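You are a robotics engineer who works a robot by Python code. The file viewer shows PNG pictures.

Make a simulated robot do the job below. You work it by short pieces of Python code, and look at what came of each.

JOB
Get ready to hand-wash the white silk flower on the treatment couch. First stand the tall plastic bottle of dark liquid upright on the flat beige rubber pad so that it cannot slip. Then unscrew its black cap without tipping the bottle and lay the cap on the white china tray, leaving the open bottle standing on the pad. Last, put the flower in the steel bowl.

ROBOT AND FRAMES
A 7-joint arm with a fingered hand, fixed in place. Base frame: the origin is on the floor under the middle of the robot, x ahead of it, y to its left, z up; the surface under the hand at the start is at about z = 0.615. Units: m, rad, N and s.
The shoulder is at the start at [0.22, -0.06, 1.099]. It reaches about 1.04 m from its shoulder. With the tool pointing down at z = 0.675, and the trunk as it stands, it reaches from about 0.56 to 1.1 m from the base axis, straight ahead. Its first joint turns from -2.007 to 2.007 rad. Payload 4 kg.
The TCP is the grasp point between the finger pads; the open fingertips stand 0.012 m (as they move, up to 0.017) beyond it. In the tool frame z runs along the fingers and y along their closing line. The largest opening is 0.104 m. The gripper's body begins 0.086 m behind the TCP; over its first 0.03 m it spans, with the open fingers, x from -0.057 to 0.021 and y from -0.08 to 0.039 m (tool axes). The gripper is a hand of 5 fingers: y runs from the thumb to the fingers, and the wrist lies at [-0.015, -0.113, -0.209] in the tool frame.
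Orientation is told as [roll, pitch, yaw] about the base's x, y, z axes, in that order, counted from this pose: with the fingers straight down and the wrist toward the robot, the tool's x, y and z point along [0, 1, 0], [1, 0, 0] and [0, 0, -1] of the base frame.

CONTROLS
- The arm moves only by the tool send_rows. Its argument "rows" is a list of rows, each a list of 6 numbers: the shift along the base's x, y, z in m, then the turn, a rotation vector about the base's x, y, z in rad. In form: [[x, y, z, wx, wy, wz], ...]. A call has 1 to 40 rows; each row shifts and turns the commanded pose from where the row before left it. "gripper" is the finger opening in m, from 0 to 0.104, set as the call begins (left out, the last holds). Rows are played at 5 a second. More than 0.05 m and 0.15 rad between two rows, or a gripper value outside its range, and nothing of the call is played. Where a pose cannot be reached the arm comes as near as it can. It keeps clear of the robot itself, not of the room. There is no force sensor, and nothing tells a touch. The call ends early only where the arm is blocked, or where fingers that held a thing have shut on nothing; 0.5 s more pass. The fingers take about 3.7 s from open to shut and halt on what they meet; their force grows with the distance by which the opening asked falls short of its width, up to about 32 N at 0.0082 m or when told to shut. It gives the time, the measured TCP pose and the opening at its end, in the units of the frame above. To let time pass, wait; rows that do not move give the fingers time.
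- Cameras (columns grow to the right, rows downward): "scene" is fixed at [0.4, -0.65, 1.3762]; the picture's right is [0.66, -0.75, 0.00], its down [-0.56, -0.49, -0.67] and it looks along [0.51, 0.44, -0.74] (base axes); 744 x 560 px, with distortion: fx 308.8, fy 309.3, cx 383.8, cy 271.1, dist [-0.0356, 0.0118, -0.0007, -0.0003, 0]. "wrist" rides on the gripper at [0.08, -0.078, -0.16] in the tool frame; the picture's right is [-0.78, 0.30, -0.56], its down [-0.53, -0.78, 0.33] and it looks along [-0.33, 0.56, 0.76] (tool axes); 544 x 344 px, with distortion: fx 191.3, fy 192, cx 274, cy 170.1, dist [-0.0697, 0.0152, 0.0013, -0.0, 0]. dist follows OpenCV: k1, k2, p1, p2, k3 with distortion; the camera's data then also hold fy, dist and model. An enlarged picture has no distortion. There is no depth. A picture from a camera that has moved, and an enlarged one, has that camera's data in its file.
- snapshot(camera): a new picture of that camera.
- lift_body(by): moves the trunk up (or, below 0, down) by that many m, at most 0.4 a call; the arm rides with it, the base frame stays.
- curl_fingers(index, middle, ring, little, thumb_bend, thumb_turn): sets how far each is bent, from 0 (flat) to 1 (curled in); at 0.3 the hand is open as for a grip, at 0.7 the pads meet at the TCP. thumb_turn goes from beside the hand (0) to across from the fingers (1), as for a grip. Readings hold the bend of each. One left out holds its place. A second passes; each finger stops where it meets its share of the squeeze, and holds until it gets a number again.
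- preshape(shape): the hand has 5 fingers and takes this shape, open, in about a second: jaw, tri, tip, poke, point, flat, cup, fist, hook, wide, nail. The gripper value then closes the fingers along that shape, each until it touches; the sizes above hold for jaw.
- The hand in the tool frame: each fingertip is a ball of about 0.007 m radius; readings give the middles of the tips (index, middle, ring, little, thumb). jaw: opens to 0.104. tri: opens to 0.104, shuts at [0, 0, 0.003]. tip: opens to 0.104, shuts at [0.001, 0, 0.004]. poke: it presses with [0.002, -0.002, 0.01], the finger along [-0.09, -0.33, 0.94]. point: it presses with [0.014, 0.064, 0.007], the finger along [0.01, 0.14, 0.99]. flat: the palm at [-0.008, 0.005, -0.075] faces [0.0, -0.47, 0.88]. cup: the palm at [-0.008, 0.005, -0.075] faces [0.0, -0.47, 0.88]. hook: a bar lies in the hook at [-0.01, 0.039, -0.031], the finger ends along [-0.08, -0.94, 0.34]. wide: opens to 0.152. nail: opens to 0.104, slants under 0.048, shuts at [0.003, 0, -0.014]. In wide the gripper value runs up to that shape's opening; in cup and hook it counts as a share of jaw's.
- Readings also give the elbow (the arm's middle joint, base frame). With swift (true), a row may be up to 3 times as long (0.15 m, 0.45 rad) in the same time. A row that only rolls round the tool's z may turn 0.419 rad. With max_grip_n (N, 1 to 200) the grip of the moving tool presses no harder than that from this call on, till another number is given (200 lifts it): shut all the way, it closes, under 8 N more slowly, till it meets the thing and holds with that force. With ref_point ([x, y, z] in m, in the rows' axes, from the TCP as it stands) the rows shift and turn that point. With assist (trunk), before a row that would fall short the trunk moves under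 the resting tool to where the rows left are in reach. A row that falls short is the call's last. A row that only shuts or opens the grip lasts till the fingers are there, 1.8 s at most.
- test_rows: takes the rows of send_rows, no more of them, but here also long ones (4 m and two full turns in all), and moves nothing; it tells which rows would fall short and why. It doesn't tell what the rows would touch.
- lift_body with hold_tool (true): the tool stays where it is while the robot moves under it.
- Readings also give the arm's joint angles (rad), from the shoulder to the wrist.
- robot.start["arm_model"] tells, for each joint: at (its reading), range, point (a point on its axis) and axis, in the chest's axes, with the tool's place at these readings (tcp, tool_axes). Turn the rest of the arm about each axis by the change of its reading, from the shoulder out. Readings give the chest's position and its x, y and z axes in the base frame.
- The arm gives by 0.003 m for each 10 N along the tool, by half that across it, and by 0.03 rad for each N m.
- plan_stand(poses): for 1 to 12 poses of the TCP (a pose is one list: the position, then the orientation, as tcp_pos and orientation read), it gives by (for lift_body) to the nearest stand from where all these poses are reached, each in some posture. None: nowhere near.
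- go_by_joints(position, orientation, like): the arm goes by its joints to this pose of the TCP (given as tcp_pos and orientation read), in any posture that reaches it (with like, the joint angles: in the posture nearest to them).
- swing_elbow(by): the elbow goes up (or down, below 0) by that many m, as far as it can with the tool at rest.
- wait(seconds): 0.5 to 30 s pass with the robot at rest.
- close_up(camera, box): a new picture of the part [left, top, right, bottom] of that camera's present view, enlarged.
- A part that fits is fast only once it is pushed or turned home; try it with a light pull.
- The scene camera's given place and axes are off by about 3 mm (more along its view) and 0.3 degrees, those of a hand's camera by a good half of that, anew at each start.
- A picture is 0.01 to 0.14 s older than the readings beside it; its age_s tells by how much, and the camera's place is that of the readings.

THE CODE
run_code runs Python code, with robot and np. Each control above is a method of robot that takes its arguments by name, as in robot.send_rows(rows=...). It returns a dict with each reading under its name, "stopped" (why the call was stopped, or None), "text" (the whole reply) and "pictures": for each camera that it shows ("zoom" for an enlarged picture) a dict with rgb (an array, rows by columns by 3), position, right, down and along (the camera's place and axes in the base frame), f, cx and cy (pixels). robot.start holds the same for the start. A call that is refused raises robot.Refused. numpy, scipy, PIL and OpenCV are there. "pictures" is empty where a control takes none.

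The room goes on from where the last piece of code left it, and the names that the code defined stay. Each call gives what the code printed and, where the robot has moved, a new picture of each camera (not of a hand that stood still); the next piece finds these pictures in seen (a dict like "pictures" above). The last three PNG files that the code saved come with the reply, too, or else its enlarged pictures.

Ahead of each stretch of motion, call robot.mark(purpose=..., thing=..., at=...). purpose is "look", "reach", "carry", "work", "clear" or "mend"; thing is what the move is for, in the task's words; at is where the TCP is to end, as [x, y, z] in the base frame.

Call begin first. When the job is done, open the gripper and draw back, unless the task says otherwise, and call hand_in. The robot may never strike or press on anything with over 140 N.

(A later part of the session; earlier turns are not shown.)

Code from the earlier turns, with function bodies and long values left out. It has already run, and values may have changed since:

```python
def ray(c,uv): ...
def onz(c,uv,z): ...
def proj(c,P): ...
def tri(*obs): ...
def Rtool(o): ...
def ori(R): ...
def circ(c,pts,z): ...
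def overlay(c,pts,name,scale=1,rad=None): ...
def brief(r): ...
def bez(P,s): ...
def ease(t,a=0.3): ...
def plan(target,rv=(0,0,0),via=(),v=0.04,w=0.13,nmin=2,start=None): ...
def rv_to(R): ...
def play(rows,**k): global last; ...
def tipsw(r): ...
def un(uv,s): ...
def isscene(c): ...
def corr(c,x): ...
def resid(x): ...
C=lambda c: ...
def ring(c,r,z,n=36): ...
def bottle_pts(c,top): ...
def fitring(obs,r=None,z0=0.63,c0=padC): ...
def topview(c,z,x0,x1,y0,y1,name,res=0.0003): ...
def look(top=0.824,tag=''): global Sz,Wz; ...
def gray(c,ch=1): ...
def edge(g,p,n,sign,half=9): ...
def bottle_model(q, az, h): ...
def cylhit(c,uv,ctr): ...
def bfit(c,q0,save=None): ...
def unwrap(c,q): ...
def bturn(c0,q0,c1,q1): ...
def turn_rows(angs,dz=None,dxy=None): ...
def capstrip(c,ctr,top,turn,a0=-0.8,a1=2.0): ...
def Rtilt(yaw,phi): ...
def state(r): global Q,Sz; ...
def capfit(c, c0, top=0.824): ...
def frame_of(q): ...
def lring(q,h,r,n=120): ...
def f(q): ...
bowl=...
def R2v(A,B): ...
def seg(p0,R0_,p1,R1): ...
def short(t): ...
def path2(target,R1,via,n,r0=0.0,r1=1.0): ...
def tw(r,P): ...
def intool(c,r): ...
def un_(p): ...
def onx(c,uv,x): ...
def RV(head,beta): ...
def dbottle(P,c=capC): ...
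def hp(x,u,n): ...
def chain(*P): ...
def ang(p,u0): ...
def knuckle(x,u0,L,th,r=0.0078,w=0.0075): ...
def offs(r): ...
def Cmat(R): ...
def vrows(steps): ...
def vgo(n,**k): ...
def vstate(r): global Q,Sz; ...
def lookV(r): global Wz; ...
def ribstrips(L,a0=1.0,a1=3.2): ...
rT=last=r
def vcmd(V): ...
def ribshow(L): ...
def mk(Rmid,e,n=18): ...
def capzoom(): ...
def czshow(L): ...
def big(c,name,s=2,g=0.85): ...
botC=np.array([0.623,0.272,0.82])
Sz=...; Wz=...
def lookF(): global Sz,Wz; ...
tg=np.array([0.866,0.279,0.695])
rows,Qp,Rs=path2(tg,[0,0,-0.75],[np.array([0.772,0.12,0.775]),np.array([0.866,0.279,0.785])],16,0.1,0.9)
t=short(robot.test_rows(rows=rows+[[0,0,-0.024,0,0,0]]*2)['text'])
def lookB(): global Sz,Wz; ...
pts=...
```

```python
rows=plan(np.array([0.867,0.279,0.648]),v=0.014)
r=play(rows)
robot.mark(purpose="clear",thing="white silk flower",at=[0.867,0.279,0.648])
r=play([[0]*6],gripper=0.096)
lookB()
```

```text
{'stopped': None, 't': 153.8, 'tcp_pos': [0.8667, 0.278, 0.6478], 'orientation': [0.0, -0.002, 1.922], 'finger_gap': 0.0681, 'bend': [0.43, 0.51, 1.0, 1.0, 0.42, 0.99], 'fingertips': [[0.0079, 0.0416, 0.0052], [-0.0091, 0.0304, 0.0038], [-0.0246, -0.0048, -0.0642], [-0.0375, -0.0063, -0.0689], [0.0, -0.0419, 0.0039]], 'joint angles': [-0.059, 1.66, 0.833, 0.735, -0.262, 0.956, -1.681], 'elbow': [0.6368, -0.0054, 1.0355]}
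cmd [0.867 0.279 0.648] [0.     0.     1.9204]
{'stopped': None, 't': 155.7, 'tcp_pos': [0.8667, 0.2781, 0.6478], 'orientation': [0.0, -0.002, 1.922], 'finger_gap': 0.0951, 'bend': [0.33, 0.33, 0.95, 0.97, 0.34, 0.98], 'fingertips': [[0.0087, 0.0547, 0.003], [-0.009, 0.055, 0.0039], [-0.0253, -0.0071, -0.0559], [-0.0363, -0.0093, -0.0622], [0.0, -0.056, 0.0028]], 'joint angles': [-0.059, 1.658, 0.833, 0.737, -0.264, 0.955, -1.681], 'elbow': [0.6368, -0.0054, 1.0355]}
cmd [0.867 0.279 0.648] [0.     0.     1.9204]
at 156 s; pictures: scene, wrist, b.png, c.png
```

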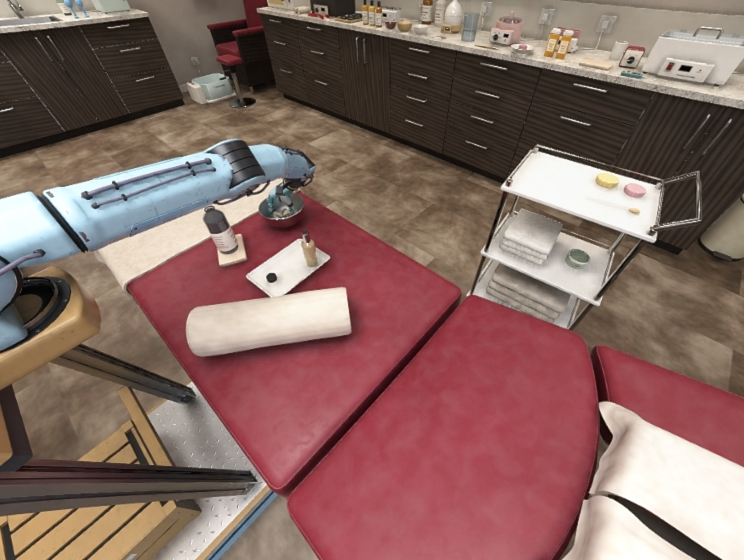

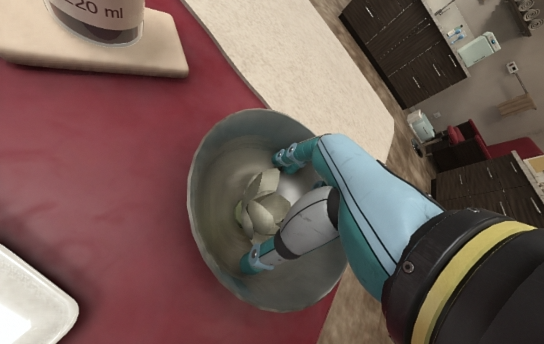

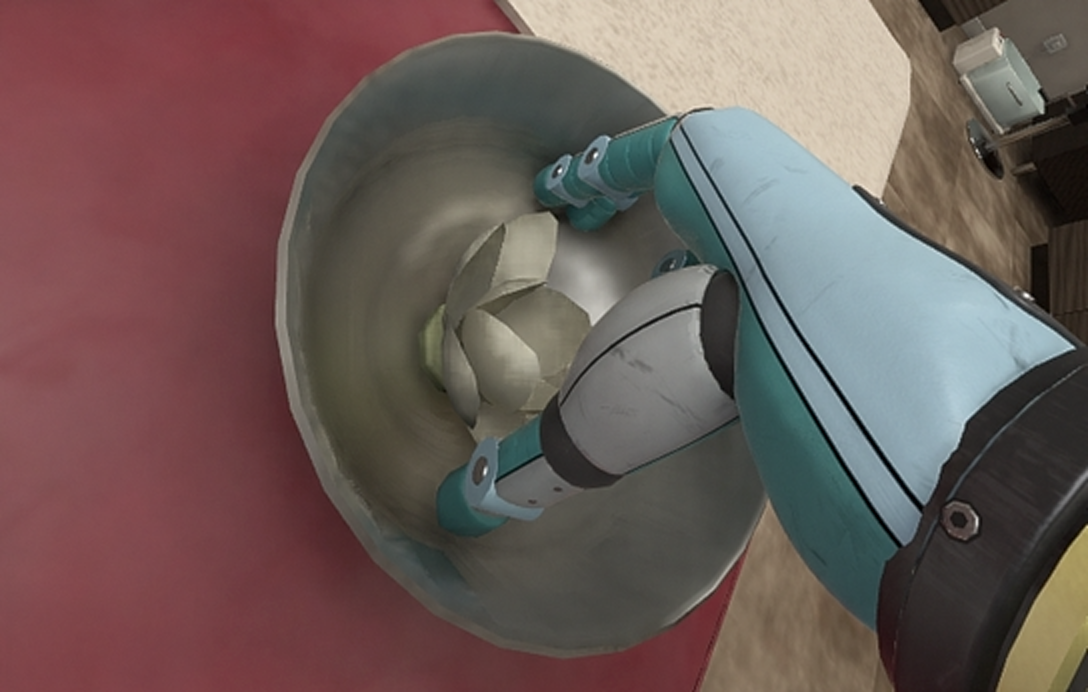

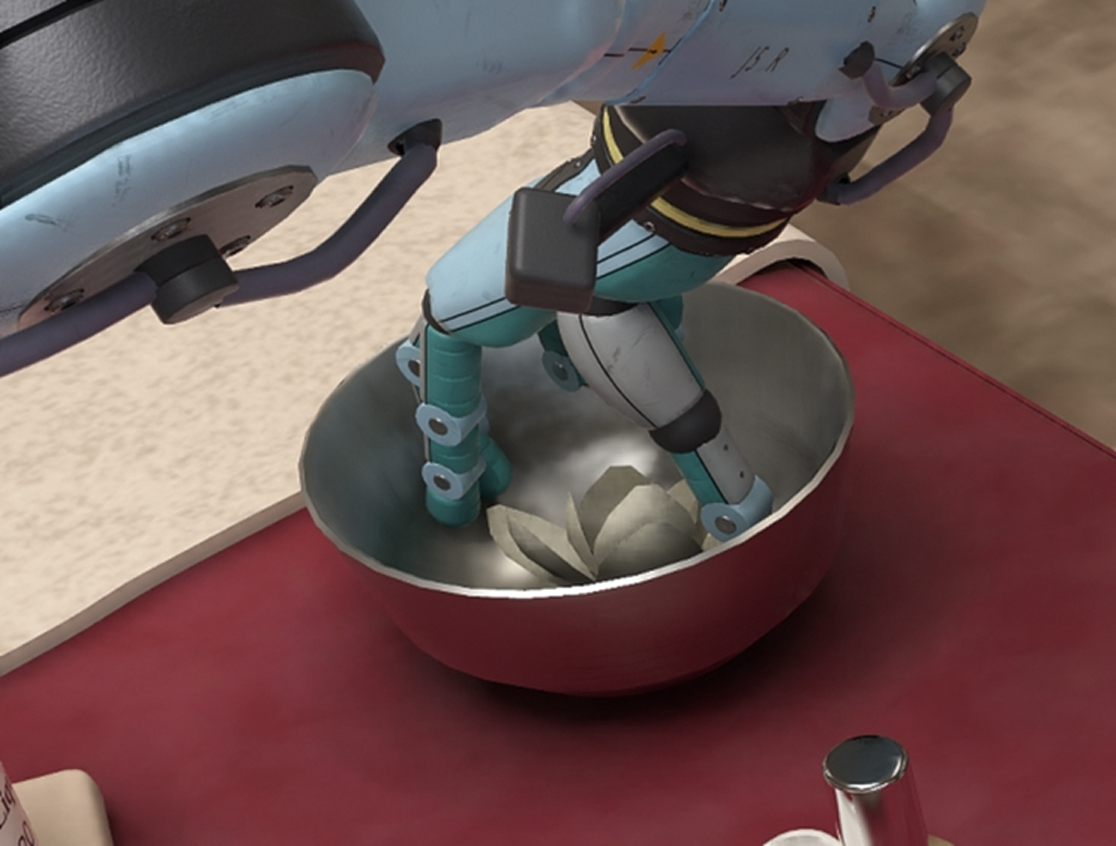

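```python
tg=np.array([0.84,0.21,0.87])
robot.mark(purpose="clear",thing="white silk flower",at=tg.tolist())
rows,Qp,Rs=path2(tg,[0,0,0],[np.array([0.867,0.279,0.75]),np.array([0.867,0.279,0.82])],11)
print(Qp.round(3)); t=short(robot.test_rows(rows=rows)['text']); print(t); assert t=='OK'
r=play(rows)
Sz=robot.close_up(camera="scene", box=[185,175,345,305])['pictures']['zoom']; big(Sz,'c.png',1.7,1)
Wz=robot.snapshot(camera="wrist")['pictures']['wrist']; big(Wz,'b.png',2,1)
Bz=robot.close_up(camera="scene", box=[185,195,265,275])['pictures']['zoom']
overlay(C(Bz),np.vstack([ring(botC[:2],0.034,0.627),ring(botC[:2],0.034,0.76),ring(botC[:2],0.013,0.82)]),'a.png',1.5)
```

```text
[[0.867 0.279 0.648]
 [0.867 0.279 0.653]
 [0.867 0.279 0.667]
 [0.867 0.279 0.692]
 [0.866 0.278 0.723]
 [0.865 0.275 0.755]
 [0.863 0.268 0.786]
 [0.858 0.257 0.816]
 [0.852 0.241 0.841]
 [0.846 0.224 0.858]
 [0.841 0.214 0.867]
 [0.84  0.21  0.87 ]]
OK
{'stopped': None, 't': 158.3, 'tcp_pos': [0.8407, 0.2113, 0.8721], 'orientation': [-0.002, -0.002, 1.922], 'finger_gap': 0.0949, 'bend': [0.33, 0.33, 0.95, 0.96, 0.35, 0.98], 'fingertips': [[0.0087, 0.0547, 0.003], [-0.009, 0.055, 0.0039], [-0.0253, -0.0071, -0.0559], [-0.0371, -0.0084, -0.0614], [0.0, -0.056, 0.0028]], 'joint angles': [0.213, 1.208, 0.913, 1.267, -0.236, 0.951, -1.524], 'elbow': [0.6229, -0.1146, 1.2243]}
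cmd [0.84 0.21 0.87] [0.     0.     1.9204]
at 158 s; pictures: scene, wrist, c.png, b.png, a.png
```

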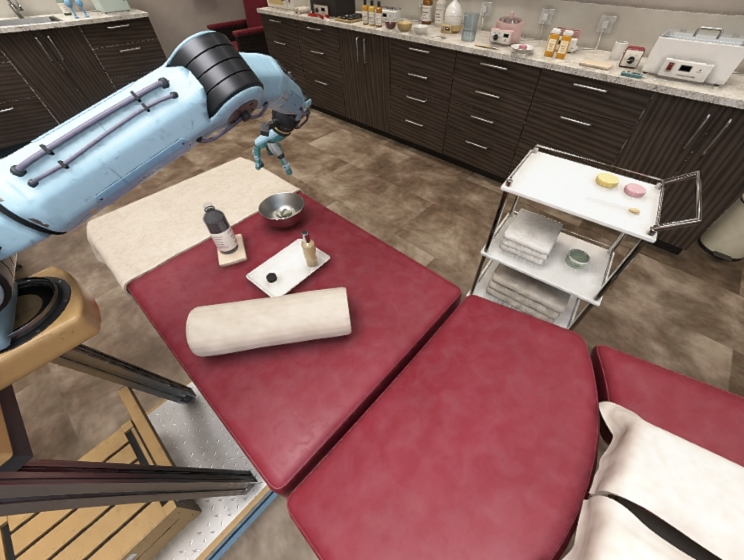

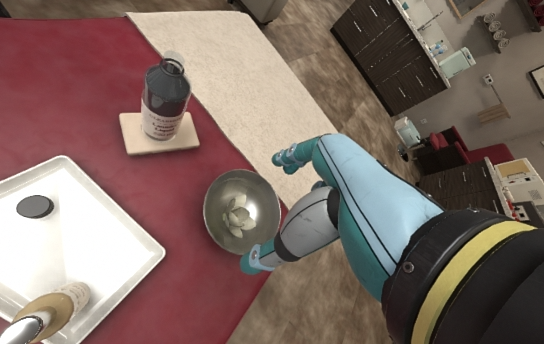

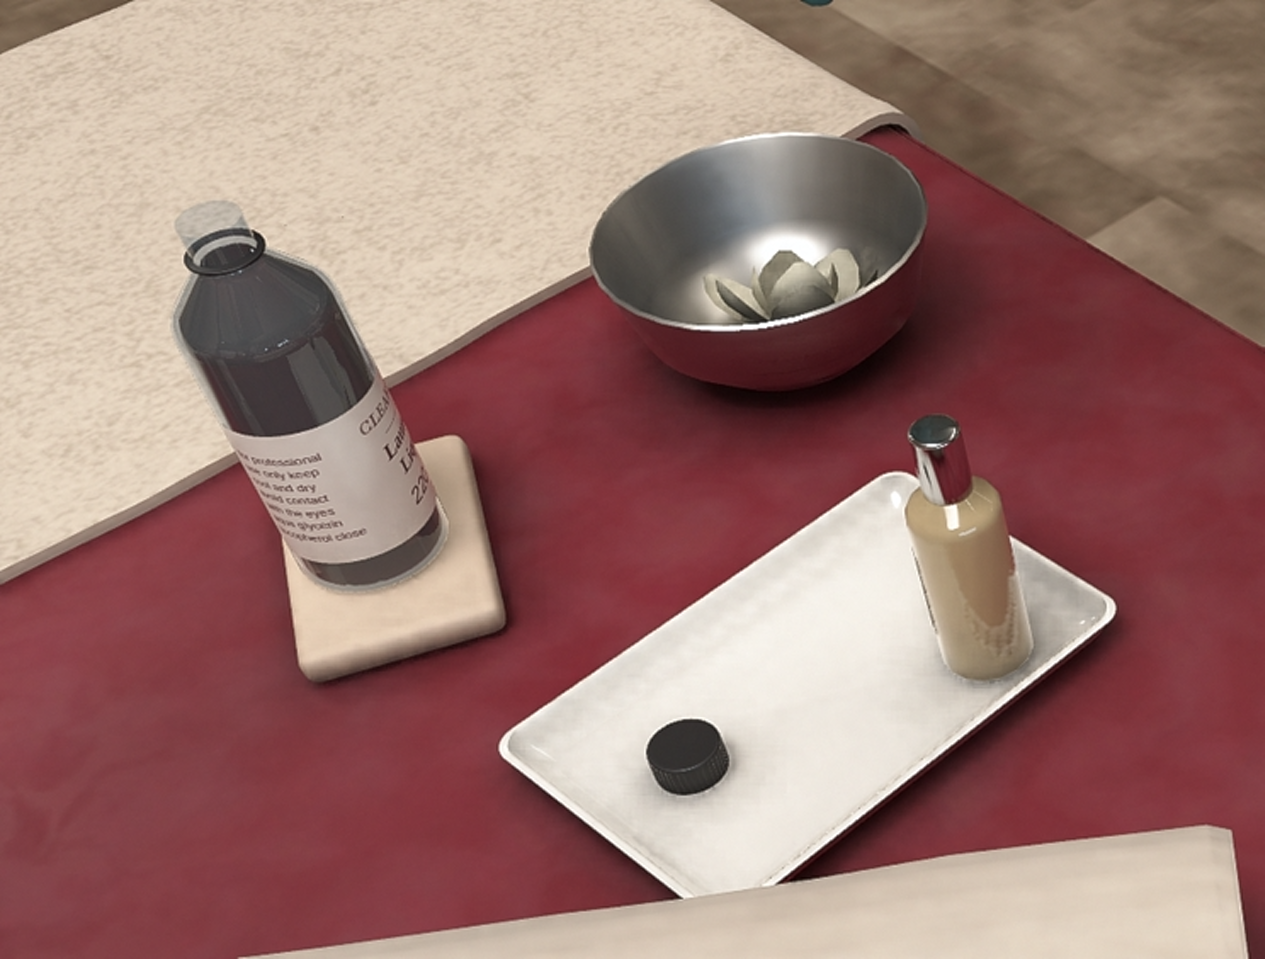

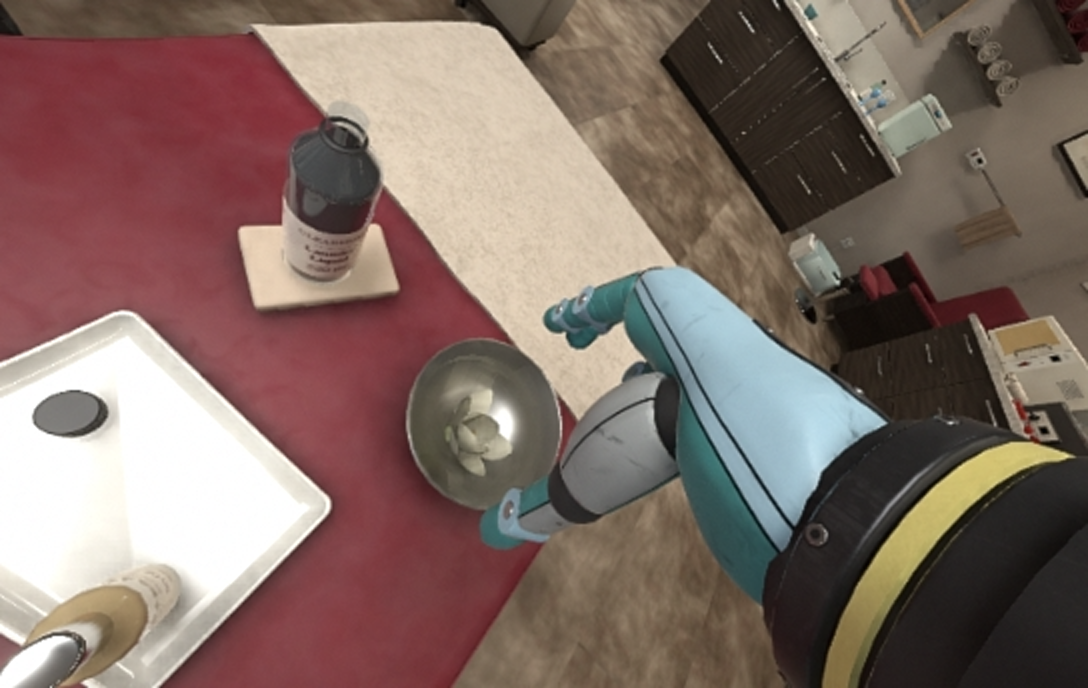

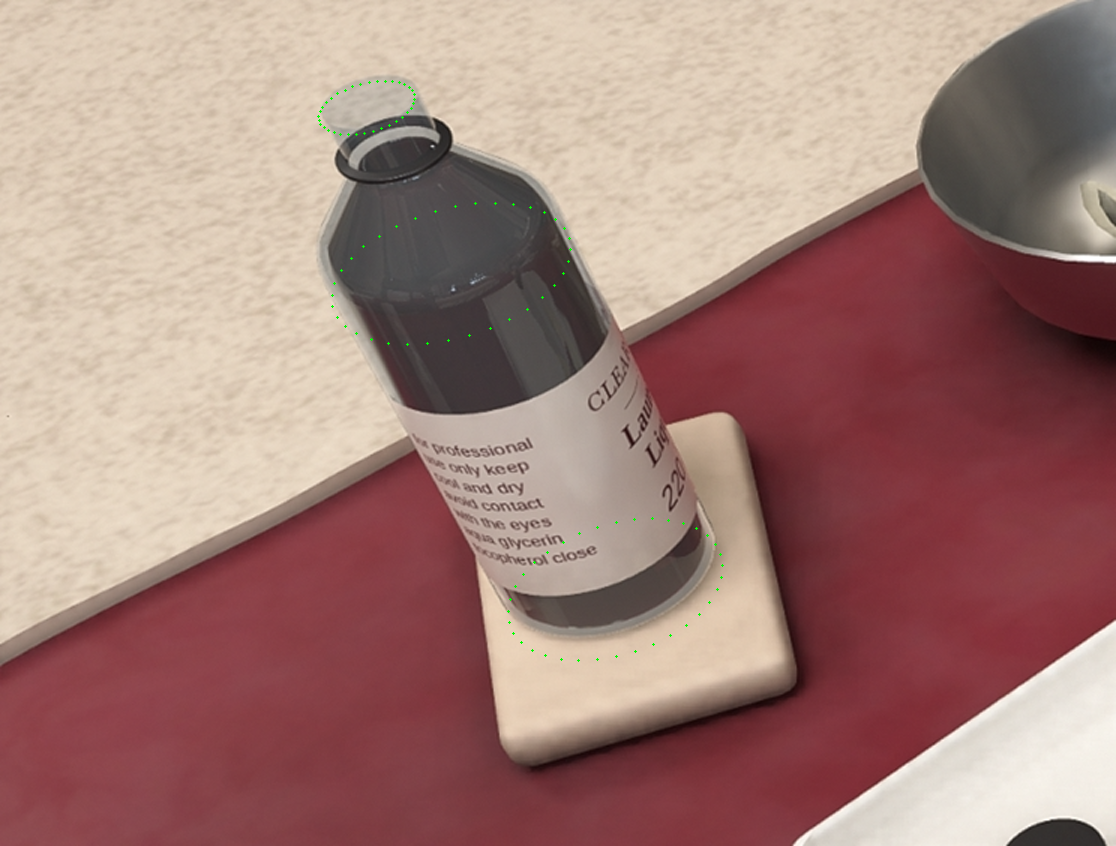

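Request:
hand_in()

```text
Handed in.
```

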